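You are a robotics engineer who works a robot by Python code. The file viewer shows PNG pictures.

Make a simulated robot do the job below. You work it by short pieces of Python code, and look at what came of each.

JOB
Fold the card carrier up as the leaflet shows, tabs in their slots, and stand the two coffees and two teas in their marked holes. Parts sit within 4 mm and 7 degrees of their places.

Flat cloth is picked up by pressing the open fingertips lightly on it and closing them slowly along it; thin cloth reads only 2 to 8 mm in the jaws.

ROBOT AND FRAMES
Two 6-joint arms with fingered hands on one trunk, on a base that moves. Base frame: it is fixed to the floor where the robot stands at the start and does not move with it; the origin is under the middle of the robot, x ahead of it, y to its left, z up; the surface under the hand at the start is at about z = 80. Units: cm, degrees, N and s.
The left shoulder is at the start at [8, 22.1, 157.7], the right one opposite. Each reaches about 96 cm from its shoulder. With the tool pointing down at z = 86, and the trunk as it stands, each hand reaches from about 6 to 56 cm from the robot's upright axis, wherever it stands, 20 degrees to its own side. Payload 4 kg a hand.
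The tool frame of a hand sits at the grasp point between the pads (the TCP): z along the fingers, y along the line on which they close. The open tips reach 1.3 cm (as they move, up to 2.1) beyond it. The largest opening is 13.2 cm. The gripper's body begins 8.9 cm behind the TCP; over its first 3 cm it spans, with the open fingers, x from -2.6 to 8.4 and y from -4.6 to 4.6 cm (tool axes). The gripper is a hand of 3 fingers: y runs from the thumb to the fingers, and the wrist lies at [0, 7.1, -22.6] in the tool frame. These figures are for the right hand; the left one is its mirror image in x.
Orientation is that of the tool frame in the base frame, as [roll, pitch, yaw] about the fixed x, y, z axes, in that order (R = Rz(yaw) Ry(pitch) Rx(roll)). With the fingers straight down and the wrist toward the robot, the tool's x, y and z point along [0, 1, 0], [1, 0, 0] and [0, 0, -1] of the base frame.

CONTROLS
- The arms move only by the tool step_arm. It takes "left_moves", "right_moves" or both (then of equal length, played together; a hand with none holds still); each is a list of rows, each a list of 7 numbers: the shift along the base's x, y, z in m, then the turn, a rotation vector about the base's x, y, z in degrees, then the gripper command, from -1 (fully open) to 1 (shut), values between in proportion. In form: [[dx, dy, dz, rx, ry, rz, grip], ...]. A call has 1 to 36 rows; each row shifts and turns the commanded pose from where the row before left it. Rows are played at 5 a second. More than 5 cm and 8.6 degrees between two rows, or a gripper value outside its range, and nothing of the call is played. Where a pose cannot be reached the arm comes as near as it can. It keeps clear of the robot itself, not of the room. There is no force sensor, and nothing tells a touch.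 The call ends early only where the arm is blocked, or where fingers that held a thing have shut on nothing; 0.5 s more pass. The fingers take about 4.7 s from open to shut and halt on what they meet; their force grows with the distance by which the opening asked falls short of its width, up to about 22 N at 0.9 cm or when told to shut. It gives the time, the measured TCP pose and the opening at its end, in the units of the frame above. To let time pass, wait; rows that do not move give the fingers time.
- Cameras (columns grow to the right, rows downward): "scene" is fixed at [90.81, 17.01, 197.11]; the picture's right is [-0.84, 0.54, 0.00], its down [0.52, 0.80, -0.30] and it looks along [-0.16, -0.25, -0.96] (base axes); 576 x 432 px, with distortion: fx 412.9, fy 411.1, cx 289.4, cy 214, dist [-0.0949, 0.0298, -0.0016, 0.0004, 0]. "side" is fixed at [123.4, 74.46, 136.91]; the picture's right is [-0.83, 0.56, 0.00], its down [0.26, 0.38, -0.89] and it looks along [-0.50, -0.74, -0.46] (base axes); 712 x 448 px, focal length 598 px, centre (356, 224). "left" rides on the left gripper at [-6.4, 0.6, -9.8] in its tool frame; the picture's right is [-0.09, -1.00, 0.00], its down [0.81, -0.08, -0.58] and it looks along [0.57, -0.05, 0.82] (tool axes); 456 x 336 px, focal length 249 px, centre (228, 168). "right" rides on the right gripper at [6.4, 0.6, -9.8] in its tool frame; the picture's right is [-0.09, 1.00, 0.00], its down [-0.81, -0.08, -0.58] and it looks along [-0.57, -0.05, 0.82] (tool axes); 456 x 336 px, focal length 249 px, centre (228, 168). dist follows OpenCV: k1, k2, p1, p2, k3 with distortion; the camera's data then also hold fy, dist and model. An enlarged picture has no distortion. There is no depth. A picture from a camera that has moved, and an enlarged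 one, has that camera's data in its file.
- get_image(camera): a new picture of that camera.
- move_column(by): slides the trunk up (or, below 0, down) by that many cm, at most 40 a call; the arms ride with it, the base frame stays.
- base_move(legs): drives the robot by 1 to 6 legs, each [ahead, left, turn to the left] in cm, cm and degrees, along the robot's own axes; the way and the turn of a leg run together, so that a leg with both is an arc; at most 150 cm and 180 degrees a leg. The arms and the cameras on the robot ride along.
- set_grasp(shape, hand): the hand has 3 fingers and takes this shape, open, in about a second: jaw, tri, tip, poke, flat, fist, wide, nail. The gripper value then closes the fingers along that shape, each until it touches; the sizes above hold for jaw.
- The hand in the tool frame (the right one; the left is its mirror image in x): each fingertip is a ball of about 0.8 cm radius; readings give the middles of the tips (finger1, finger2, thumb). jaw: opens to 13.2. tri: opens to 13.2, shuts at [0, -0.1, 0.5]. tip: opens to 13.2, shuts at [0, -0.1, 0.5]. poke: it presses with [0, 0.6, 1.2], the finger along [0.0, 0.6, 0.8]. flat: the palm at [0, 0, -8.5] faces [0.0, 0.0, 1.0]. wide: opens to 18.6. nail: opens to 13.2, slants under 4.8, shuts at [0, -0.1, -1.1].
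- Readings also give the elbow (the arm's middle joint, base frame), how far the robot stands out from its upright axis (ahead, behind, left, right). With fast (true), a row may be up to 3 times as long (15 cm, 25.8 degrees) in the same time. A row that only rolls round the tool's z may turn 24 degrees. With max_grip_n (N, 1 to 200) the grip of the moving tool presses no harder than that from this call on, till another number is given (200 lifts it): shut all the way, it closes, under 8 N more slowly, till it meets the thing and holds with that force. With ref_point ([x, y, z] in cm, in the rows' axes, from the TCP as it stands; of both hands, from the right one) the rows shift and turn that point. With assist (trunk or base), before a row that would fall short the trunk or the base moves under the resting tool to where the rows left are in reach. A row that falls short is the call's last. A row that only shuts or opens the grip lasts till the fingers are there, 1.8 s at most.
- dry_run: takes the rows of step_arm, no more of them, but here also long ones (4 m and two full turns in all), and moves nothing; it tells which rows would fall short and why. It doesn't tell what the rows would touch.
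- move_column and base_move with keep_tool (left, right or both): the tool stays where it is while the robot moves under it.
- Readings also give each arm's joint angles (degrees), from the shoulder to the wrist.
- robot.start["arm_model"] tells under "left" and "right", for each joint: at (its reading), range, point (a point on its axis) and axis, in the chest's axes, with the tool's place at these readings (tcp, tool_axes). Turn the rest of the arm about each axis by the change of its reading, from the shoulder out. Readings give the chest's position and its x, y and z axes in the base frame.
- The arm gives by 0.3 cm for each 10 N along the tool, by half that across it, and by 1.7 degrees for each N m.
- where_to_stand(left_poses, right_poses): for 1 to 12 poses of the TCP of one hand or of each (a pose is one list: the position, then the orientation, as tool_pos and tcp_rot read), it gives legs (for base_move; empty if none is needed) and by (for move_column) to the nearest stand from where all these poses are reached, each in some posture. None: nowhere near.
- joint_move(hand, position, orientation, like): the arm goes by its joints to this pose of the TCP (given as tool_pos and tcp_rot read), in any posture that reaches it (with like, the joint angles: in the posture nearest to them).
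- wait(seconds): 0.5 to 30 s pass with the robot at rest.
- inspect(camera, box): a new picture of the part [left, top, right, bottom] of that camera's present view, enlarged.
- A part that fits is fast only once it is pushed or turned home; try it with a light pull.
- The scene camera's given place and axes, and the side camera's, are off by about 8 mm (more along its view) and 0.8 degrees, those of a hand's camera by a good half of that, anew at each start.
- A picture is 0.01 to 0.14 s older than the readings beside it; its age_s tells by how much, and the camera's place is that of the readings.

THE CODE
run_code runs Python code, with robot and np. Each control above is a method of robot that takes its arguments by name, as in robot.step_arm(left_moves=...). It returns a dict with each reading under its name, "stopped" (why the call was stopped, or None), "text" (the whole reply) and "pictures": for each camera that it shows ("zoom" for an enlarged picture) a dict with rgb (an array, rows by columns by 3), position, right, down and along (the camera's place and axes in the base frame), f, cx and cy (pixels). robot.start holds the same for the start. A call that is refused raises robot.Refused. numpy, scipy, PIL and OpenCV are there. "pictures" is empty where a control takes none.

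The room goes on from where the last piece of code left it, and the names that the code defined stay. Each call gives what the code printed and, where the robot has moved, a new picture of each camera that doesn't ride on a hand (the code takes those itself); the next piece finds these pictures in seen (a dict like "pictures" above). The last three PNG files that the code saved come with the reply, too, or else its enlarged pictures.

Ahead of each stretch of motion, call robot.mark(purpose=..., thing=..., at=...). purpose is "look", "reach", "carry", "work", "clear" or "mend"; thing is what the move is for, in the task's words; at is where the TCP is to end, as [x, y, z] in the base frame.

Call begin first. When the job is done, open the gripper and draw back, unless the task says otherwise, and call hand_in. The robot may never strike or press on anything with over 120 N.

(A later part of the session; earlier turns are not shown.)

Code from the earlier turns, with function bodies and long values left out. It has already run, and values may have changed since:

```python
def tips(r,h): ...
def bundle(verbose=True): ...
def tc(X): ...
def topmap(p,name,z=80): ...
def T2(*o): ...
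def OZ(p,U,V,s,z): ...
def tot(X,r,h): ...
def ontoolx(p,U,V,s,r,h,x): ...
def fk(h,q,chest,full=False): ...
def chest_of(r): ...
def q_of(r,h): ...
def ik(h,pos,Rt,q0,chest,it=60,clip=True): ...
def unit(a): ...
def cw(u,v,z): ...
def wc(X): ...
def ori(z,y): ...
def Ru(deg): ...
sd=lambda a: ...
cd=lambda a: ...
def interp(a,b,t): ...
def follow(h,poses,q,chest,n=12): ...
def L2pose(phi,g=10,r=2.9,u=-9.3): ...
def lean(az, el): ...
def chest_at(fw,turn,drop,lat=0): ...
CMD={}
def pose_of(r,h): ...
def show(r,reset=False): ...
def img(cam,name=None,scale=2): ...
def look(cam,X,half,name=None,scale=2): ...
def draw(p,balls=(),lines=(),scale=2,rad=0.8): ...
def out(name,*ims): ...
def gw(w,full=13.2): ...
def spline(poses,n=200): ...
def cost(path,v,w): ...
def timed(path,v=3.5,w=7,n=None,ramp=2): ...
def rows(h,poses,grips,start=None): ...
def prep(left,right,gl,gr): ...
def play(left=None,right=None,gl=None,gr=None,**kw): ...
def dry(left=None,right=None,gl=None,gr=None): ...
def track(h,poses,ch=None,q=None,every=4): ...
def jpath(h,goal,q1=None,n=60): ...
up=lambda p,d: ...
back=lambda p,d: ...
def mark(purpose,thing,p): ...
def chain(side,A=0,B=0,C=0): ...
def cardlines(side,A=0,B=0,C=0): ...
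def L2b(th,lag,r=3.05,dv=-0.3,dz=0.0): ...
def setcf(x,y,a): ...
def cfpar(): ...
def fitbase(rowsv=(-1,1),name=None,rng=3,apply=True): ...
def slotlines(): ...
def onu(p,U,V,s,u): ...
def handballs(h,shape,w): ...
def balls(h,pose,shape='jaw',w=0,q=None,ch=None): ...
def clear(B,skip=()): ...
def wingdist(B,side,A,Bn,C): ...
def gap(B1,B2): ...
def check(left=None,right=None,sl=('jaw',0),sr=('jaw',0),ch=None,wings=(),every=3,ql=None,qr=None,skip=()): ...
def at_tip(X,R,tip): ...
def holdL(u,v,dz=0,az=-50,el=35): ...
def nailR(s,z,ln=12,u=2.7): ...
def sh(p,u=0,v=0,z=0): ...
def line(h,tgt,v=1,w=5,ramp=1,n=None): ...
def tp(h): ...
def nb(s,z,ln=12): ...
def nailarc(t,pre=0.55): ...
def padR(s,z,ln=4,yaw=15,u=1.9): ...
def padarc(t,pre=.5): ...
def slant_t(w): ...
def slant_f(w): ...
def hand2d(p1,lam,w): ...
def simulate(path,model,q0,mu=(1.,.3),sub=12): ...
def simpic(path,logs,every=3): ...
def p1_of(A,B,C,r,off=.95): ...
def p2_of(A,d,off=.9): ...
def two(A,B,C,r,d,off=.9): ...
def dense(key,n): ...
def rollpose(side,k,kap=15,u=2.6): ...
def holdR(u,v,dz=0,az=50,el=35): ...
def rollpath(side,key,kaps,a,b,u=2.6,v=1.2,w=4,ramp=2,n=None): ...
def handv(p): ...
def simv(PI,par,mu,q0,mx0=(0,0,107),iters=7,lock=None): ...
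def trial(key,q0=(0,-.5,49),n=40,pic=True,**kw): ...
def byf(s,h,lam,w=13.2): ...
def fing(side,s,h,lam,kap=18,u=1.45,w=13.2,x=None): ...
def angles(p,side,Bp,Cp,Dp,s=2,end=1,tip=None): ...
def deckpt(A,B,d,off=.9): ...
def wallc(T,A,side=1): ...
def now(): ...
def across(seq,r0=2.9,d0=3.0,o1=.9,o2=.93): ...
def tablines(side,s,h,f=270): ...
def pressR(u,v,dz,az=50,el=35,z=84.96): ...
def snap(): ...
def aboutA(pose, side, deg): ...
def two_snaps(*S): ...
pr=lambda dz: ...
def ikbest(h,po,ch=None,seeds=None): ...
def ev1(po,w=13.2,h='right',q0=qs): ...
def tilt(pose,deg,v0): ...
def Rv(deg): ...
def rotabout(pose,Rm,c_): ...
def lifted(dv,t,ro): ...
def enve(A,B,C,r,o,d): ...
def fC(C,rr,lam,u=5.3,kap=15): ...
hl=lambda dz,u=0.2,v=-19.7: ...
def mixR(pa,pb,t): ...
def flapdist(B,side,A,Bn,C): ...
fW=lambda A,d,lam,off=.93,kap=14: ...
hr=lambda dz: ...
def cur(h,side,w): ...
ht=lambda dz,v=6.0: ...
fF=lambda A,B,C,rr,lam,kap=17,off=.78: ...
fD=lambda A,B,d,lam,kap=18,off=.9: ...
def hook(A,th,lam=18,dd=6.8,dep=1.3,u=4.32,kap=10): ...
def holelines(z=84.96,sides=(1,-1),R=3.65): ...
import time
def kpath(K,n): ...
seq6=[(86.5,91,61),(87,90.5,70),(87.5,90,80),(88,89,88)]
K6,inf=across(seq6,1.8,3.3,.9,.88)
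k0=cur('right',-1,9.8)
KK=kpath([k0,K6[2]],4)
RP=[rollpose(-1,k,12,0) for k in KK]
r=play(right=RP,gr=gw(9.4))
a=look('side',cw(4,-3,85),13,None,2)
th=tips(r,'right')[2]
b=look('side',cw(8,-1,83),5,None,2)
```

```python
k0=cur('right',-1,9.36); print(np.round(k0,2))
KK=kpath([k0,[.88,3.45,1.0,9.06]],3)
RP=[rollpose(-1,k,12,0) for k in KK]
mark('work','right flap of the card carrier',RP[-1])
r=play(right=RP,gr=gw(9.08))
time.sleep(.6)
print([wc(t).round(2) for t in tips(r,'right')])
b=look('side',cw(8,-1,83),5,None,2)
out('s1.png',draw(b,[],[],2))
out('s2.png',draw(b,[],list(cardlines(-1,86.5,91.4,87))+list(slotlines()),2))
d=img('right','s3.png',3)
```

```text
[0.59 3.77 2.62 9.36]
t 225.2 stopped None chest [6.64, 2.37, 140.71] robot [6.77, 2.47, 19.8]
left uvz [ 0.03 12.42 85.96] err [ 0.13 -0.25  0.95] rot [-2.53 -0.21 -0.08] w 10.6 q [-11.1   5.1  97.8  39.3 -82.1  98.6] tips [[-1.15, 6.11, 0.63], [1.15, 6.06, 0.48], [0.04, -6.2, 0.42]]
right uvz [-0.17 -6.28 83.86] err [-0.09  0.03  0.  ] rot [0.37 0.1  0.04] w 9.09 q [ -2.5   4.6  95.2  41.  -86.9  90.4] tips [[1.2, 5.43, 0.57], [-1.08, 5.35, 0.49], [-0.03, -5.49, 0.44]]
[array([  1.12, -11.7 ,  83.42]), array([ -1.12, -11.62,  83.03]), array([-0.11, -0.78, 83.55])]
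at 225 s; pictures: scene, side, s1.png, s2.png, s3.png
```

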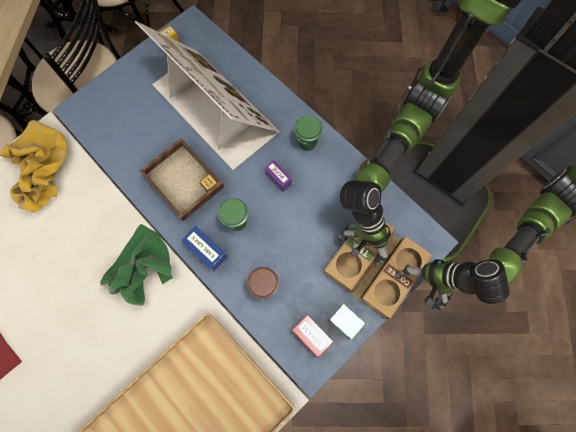

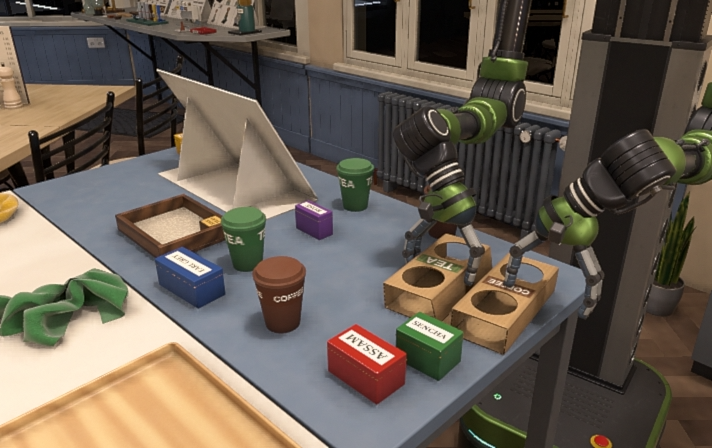

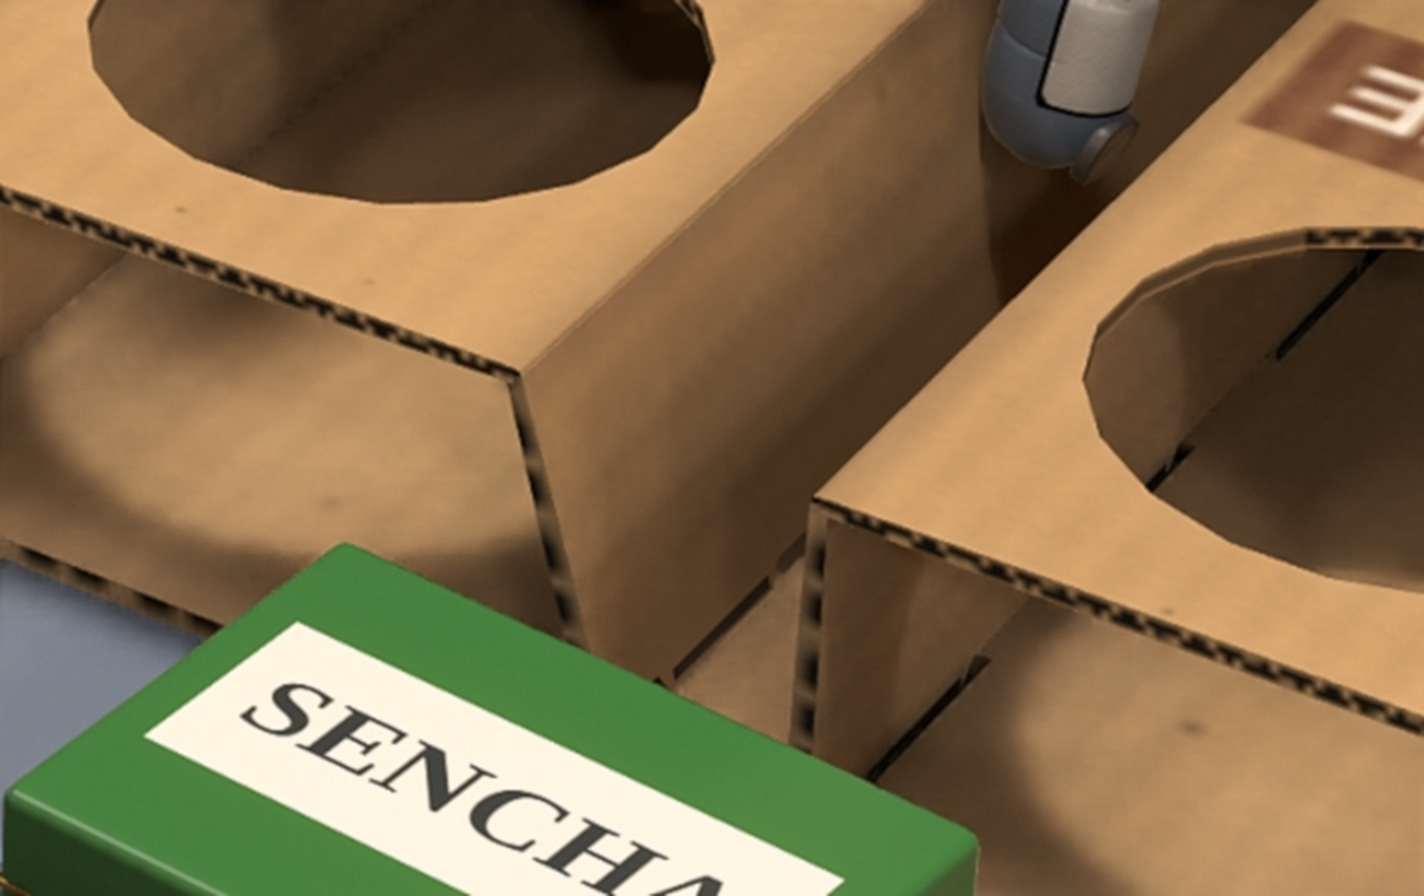

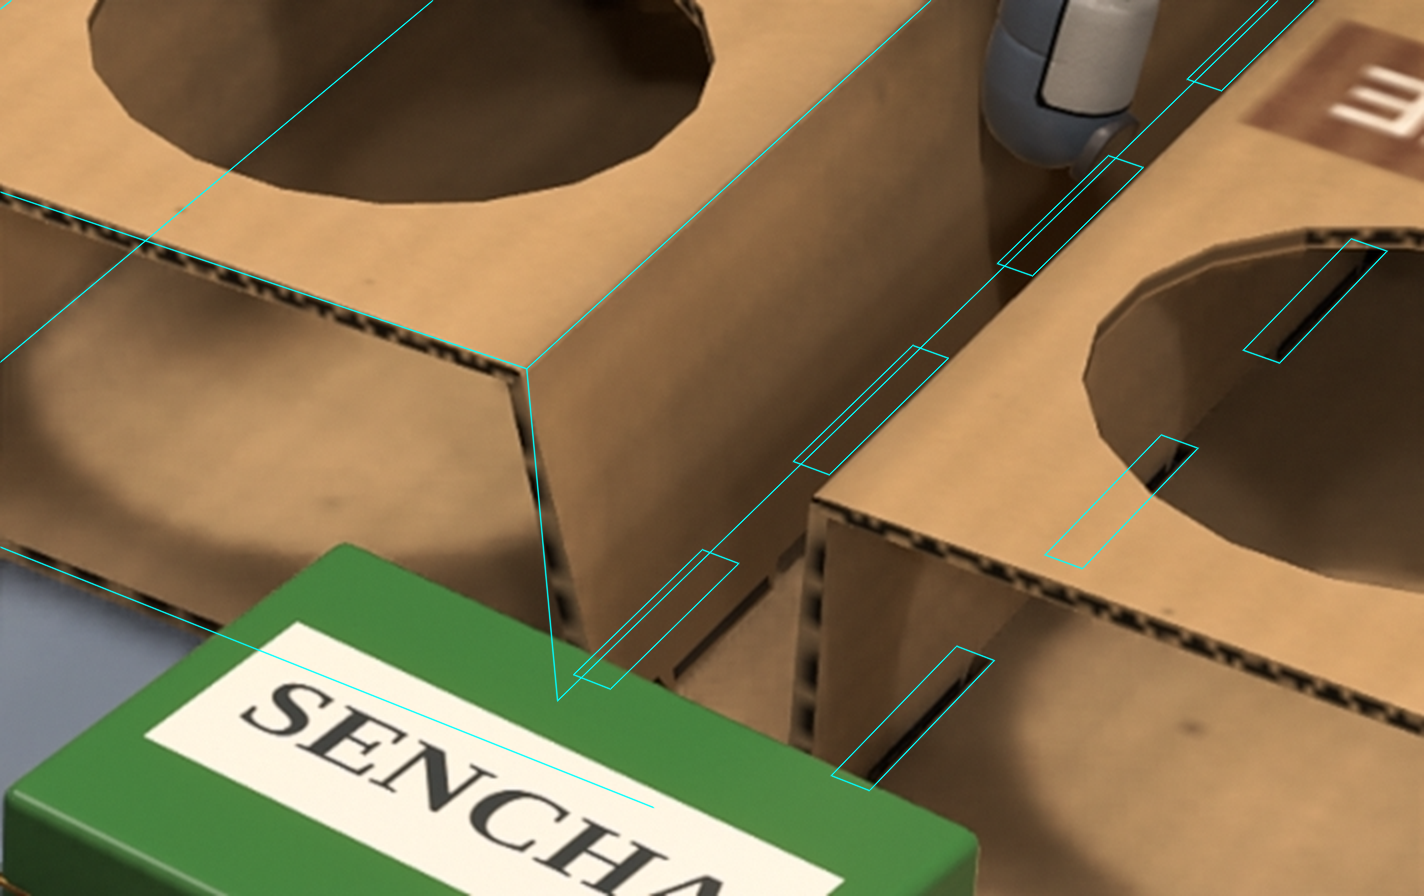

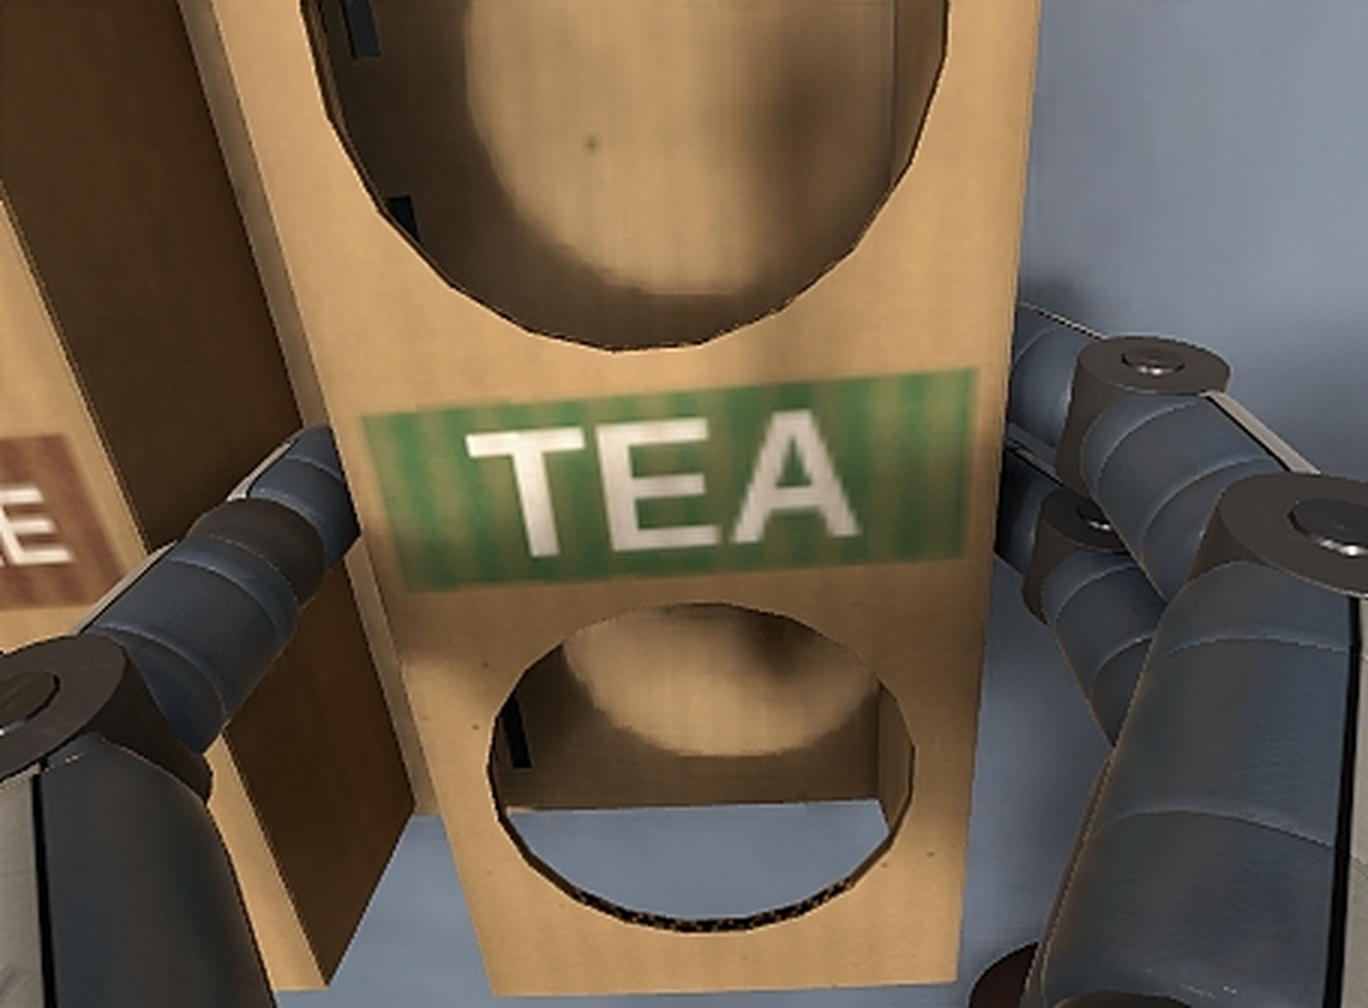

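```python
k0=cur('right',-1,9.18); print(np.round(k0,2))
KK=kpath([k0,[.74,2.1,-6.4,9.18]],5)
RP=[rollpose(-1,k,12,0) for k in KK]
check(right=RP,sl=('jaw',10.6),sr=('jaw',9.18),wings=[(1,90,90,90)],every=2)
mark('work','right tabs of the card carrier',RP[-1])
r=play(right=RP,gr=gw(9.08))
time.sleep(.6)
print([wc(t).round(2) for t in tips(r,'right')])
b=look('side',cw(8,-1,83),5,None,2)
out('s1.png',draw(b,[],[],2))
a=look('side',cw(4,-1,84),11,None,2)
out('s2.png',draw(a,[],list(cardlines(-1,90,90,90))+list(cardlines(1,90,90,90)),2))
d=img('right','s3.png',3)
```

```text
[0.82 3.45 1.   9.18]
0 r [-0.1 -6.3 83.7] q[ -4   5  94  39 -86  91] e0.0 cofN 10.0 low 82.3 w1 1.1 |  gap 4.7
2 r [-0.1 -6.2 83.5] q[ -5   5  94  36 -86  92] e0.0 cofN 10.1 low 81.9 w1 0.9 |  gap 4.5
4 r [-0.1 -6.2 83.2] q[ -7   6  94  32 -85  93] e0.0 cofN 10.1 low 81.4 w1 0.6 |  gap 4.2
max dq 2
t 226.9 stopped None chest [6.56, 2.57, 140.71] robot [6.77, 2.47, 19.8]
left uvz [ 0.03 12.43 85.97] err [ 0.13 -0.24  0.96] rot [-2.53 -0.21 -0.08] w 10.64 q [-11.1   5.1  97.7  39.3 -82.1  98.5] tips [[-1.15, 6.11, 0.63], [1.15, 6.06, 0.48], [0.04, -6.2, 0.42]]
right uvz [ 0.04 -6.04 83.34] err [0.12 0.11 0.13] rot [ 1.22 -0.15 -0.15] w 9.35 q [ -6.3   4.8  95.3  33.7 -85.7  92.9] tips [[1.21, 5.46, 0.47], [-1.23, 5.54, 0.6], [0.01, -5.54, 0.33]]
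[array([  1.31, -11.5 ,  83.63]), array([ -1.05, -11.63,  83.  ]), array([ 0.14, -0.55, 82.52])]
at 227 s; pictures: scene, side, s1.png, s2.png, s3.png
```

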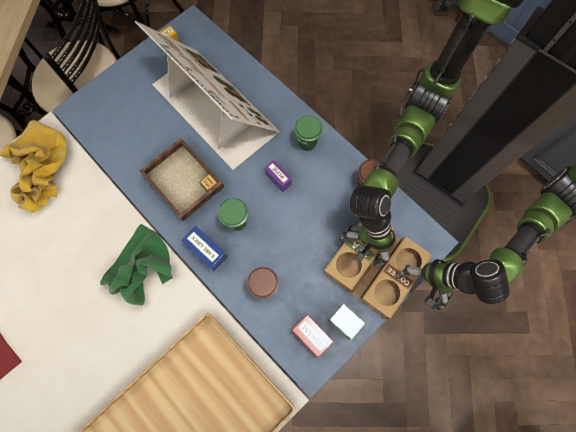

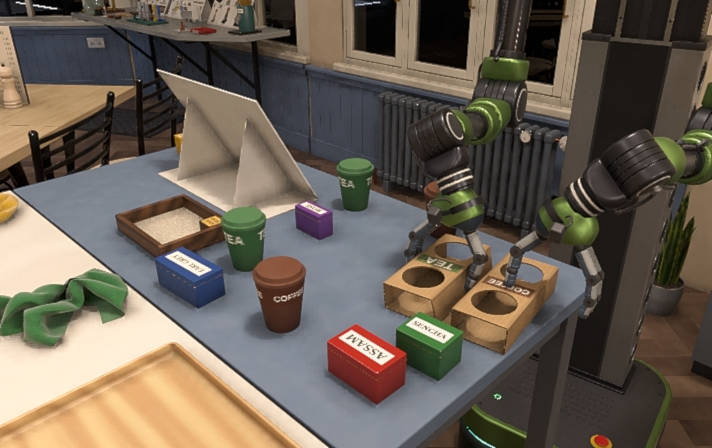

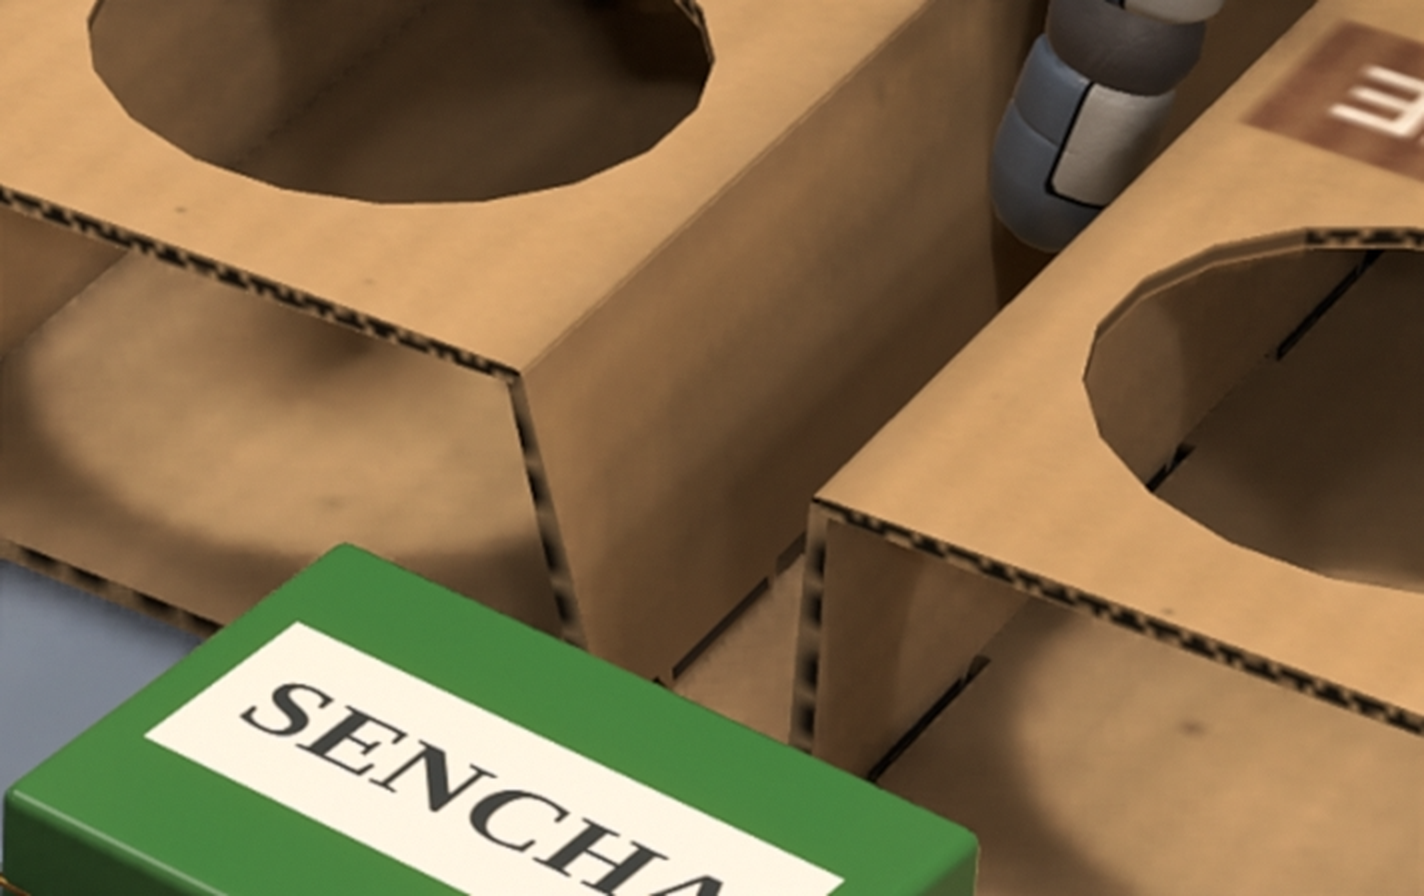

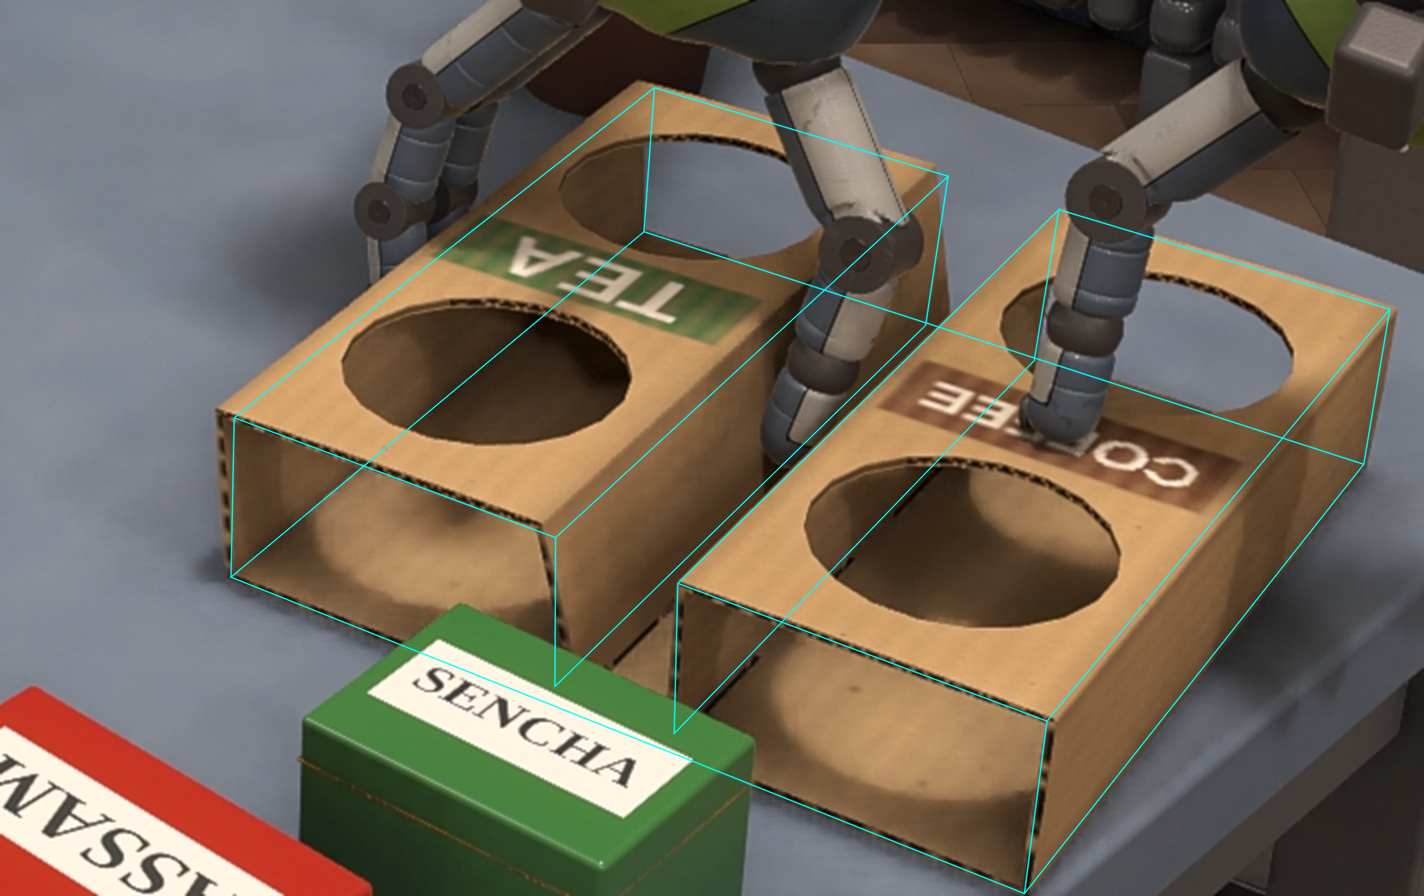

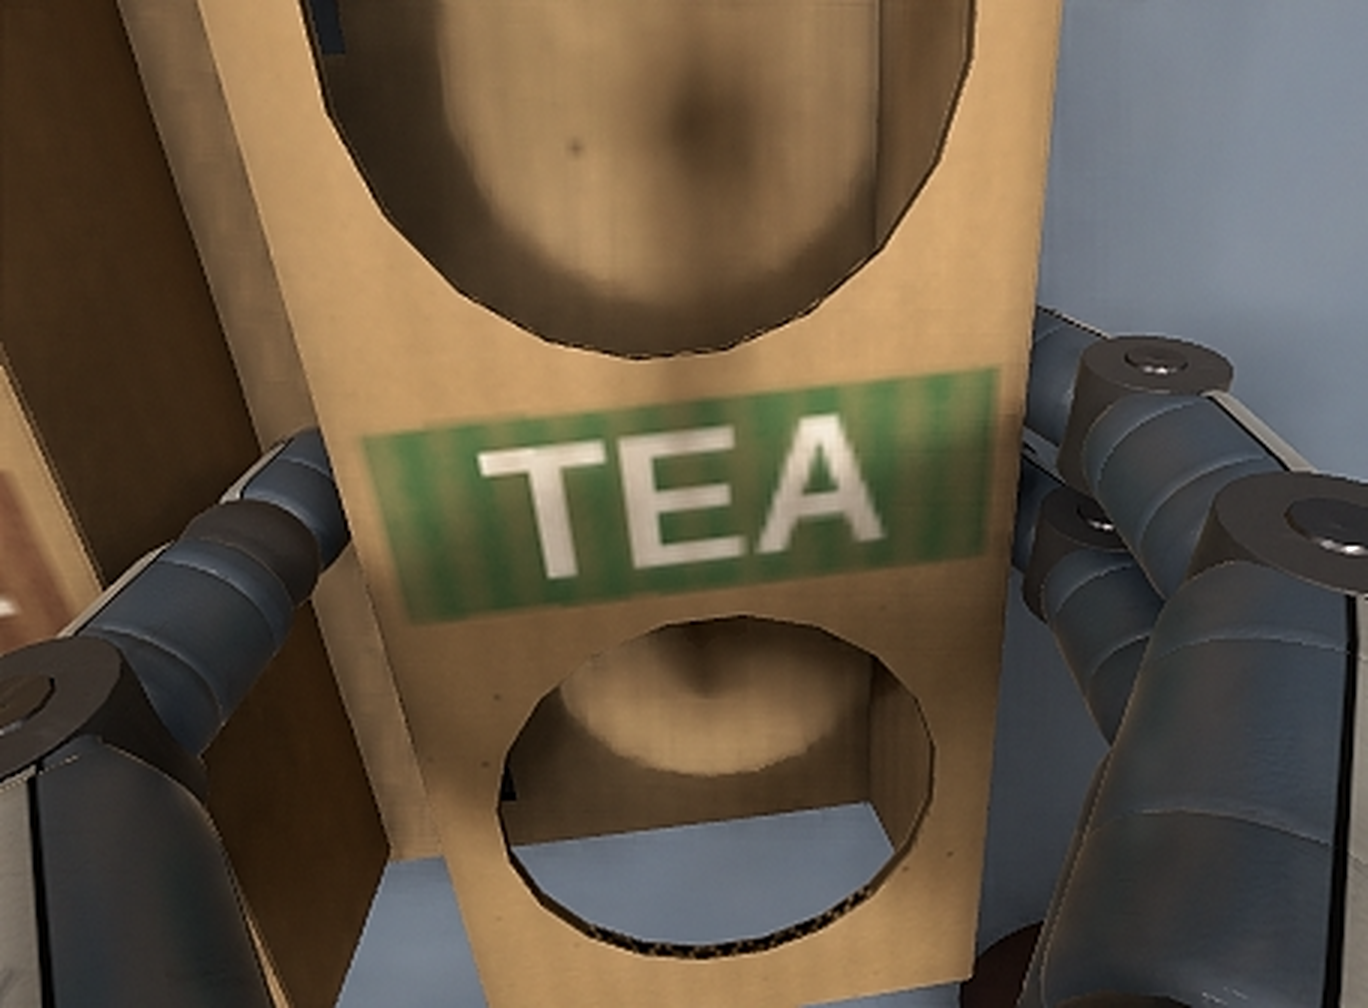

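```python
k0=cur('right',-1,9.18); print(np.round(k0,2))
KK=kpath([k0,[.76,2.55,-4.0,9.18]],3)
RP=[rollpose(-1,k,12,0) for k in KK]
mark('work','right tabs of the card carrier',RP[-1])
r=play(right=RP,gr=gw(9.08))
time.sleep(.6)
print([wc(t).round(2) for t in tips(r,'right')])
b=look('side',cw(8,-1,83),5,None,2)
out('s1.png',draw(b,[],[],2))
out('s2.png',draw(b,[],list(cardlines(-1,90,90,90))+list(slotlines()),2))
d=img('right','s3.png',3)
```

```text
[ 0.74  2.1  -6.4   9.18]
t 228.1 stopped None chest [6.63, 2.37, 140.71] robot [6.77, 2.47, 19.8]
left uvz [ 0.05 12.39 85.98] err [ 0.15 -0.27  0.97] rot [-2.63 -0.21 -0.11] w 10.66 q [-11.1   5.1  97.8  39.4 -82.2  98.5] tips [[-1.15, 6.11, 0.63], [1.15, 6.06, 0.48], [0.04, -6.2, 0.42]]
right uvz [-0.01 -6.22 83.32] err [ 0.07 -0.   -0.11] rot [-0.01 -0.03 -0.2 ] w 8.99 q [ -5.4   4.7  95.4  35.1 -85.9  92.3] tips [[1.14, 5.52, 0.49], [-1.2, 5.46, 0.54], [0.02, -5.27, 0.34]]
[array([  1.19, -11.74,  83.46]), array([ -1.09, -11.71,  82.93]), array([ 0.1 , -0.98, 82.62])]
at 228 s; pictures: scene, side, s1.png, s2.png, s3.png
```

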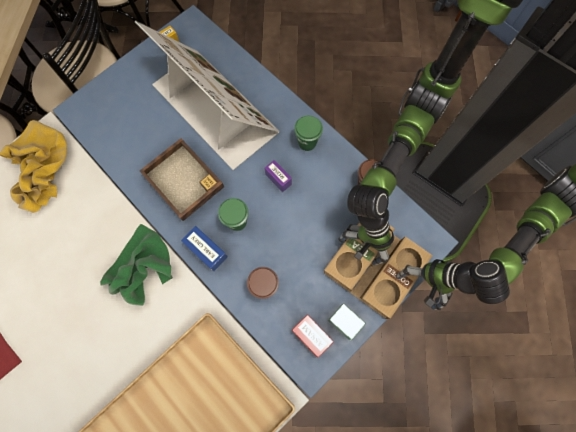

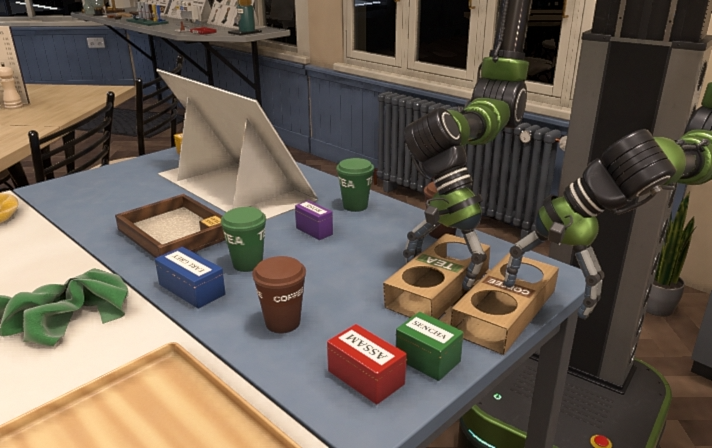

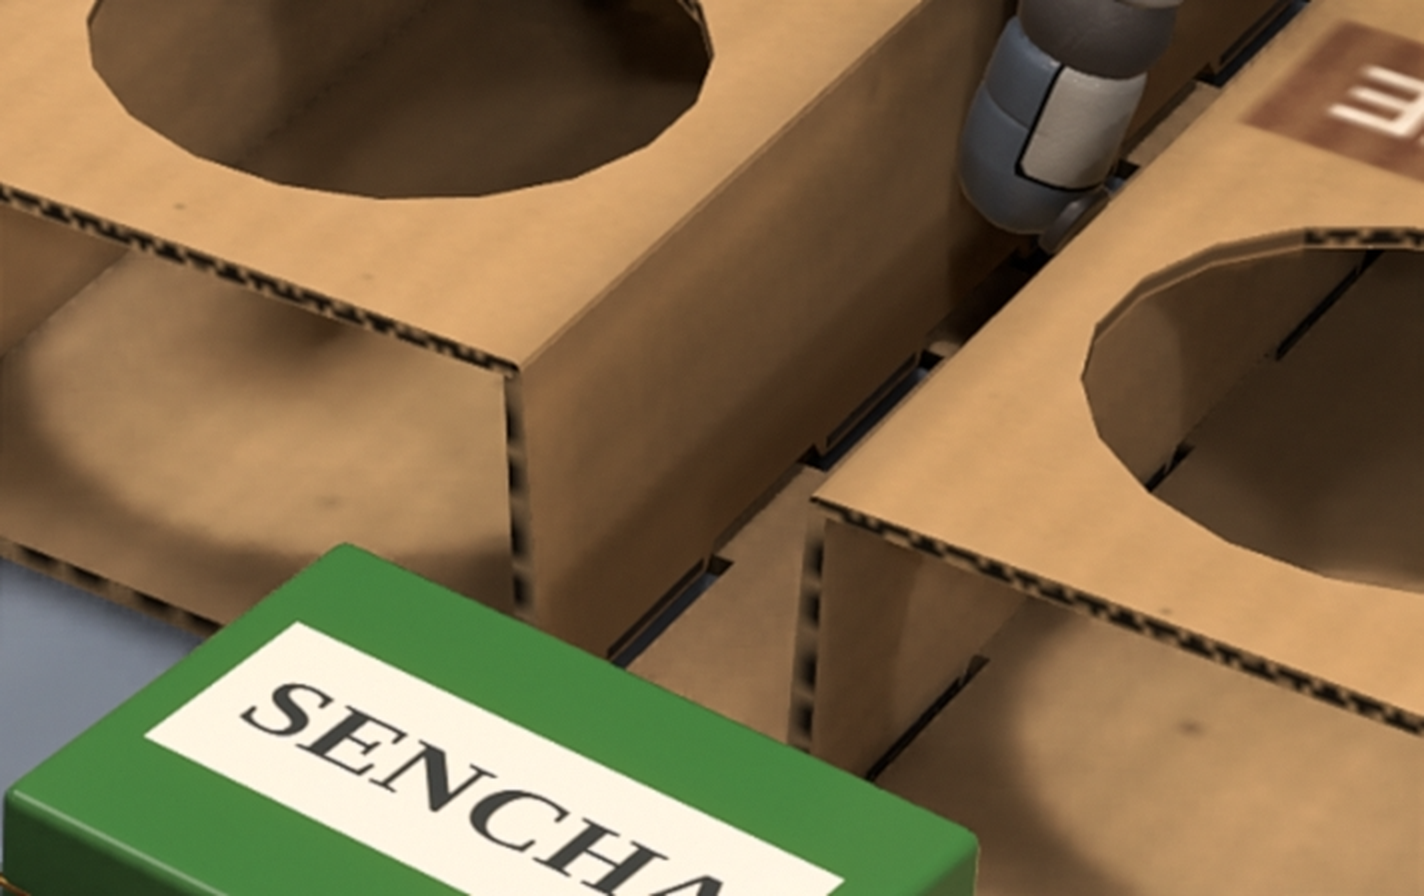

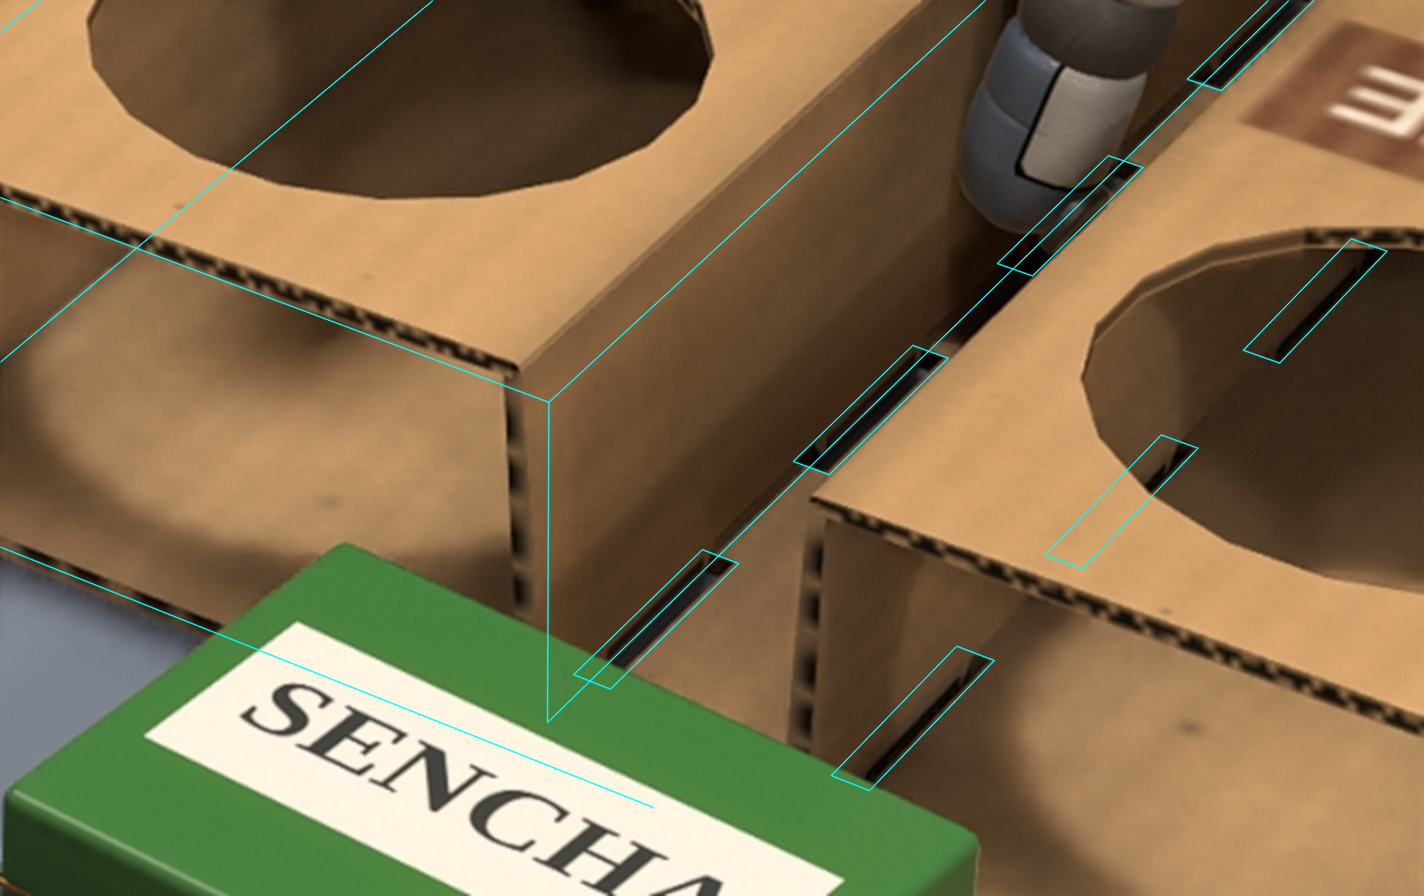

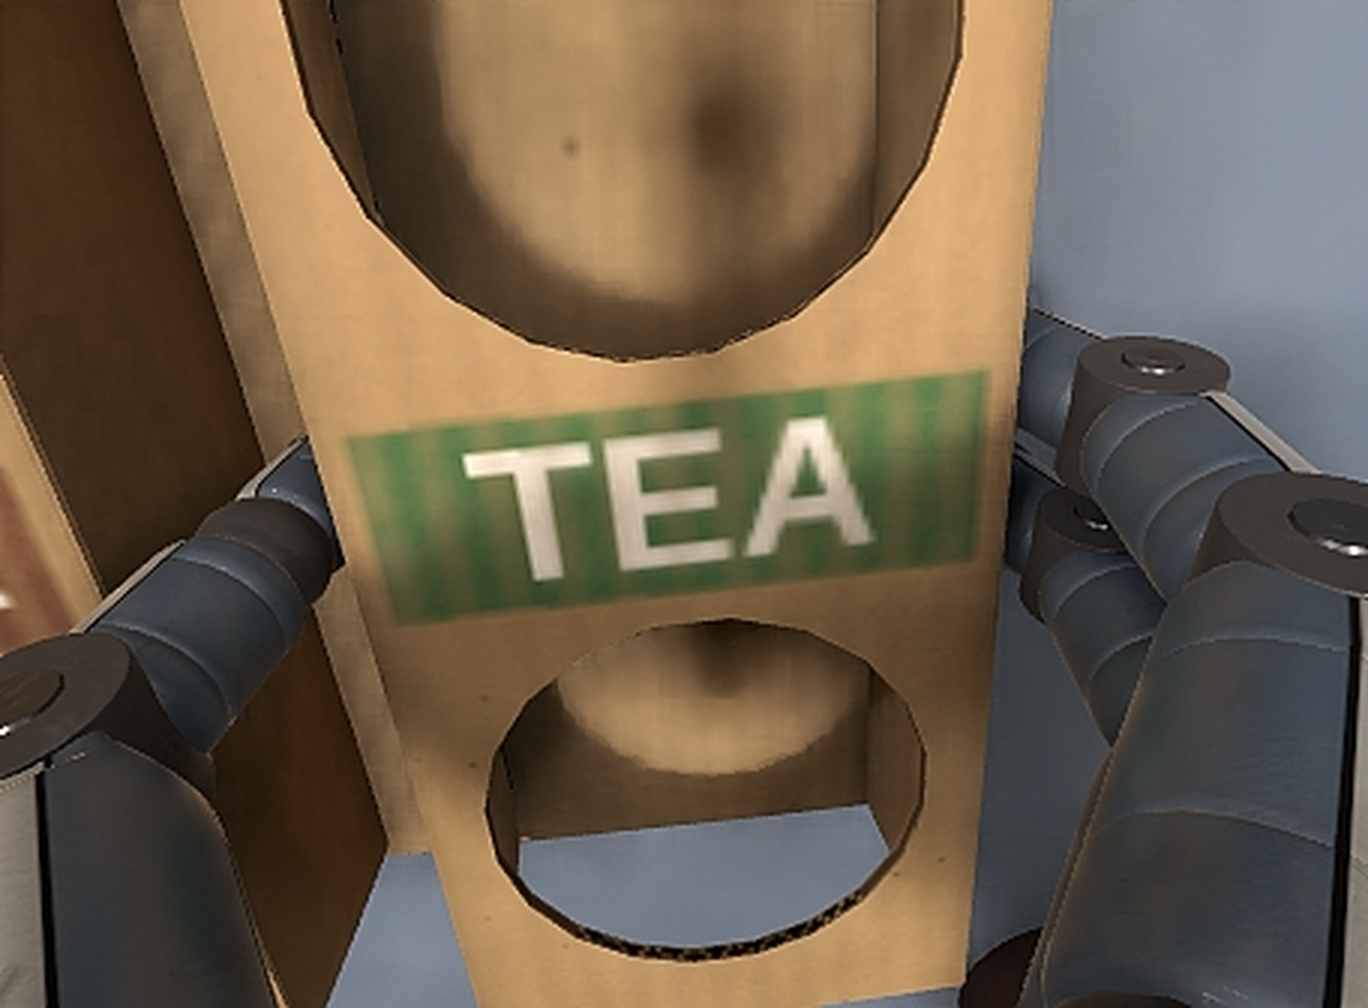

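```python
tgt=sh(CMD['right'],0,.33,0)
mark('work','right tabs of the card carrier',tgt)
r=play(right=line('right',tgt,n=2),gr=gw(9.08))
time.sleep(.6)
print([wc(t).round(2) for t in tips(r,'right')])
b=look('side',cw(8,-1,83),5,None,2)
out('s1.png',draw(b,[],[],2))
out('s2.png',draw(b,[],list(cardlines(-1,90,90,90))+list(slotlines()),2))
d=look('side',cw(6,-1.6,80.5),2.5,'s3.png',2)
```

```text
t 229.2 stopped None chest [6.64, 2.33, 140.71] robot [6.78, 2.47, 19.8]
left uvz [ 0.04 12.38 86.01] err [ 0.14 -0.29  1.  ] rot [-2.53 -0.21 -0.18] w 10.67 q [-11.1   5.   97.9  39.4 -82.2  98.5] tips [[-1.15, 6.11, 0.63], [1.15, 6.06, 0.48], [0.04, -6.2, 0.42]]
right uvz [-0.15 -6.03 83.35] err [-0.08 -0.15 -0.08] rot [-0.01 -0.03 -0.2 ] w 9.14 q [ -5.7   4.7  95.3  35.  -85.7  92.6] tips [[1.18, 5.57, 0.51], [-1.16, 5.45, 0.52], [0.0, -5.13, 0.57]]
[array([  1.09, -11.61,  83.49]), array([ -1.2 , -11.52,  82.98]), array([-0.02, -0.96, 82.44])]
at 229 s; pictures: scene, side, s1.png, s2.png, s3.png
```

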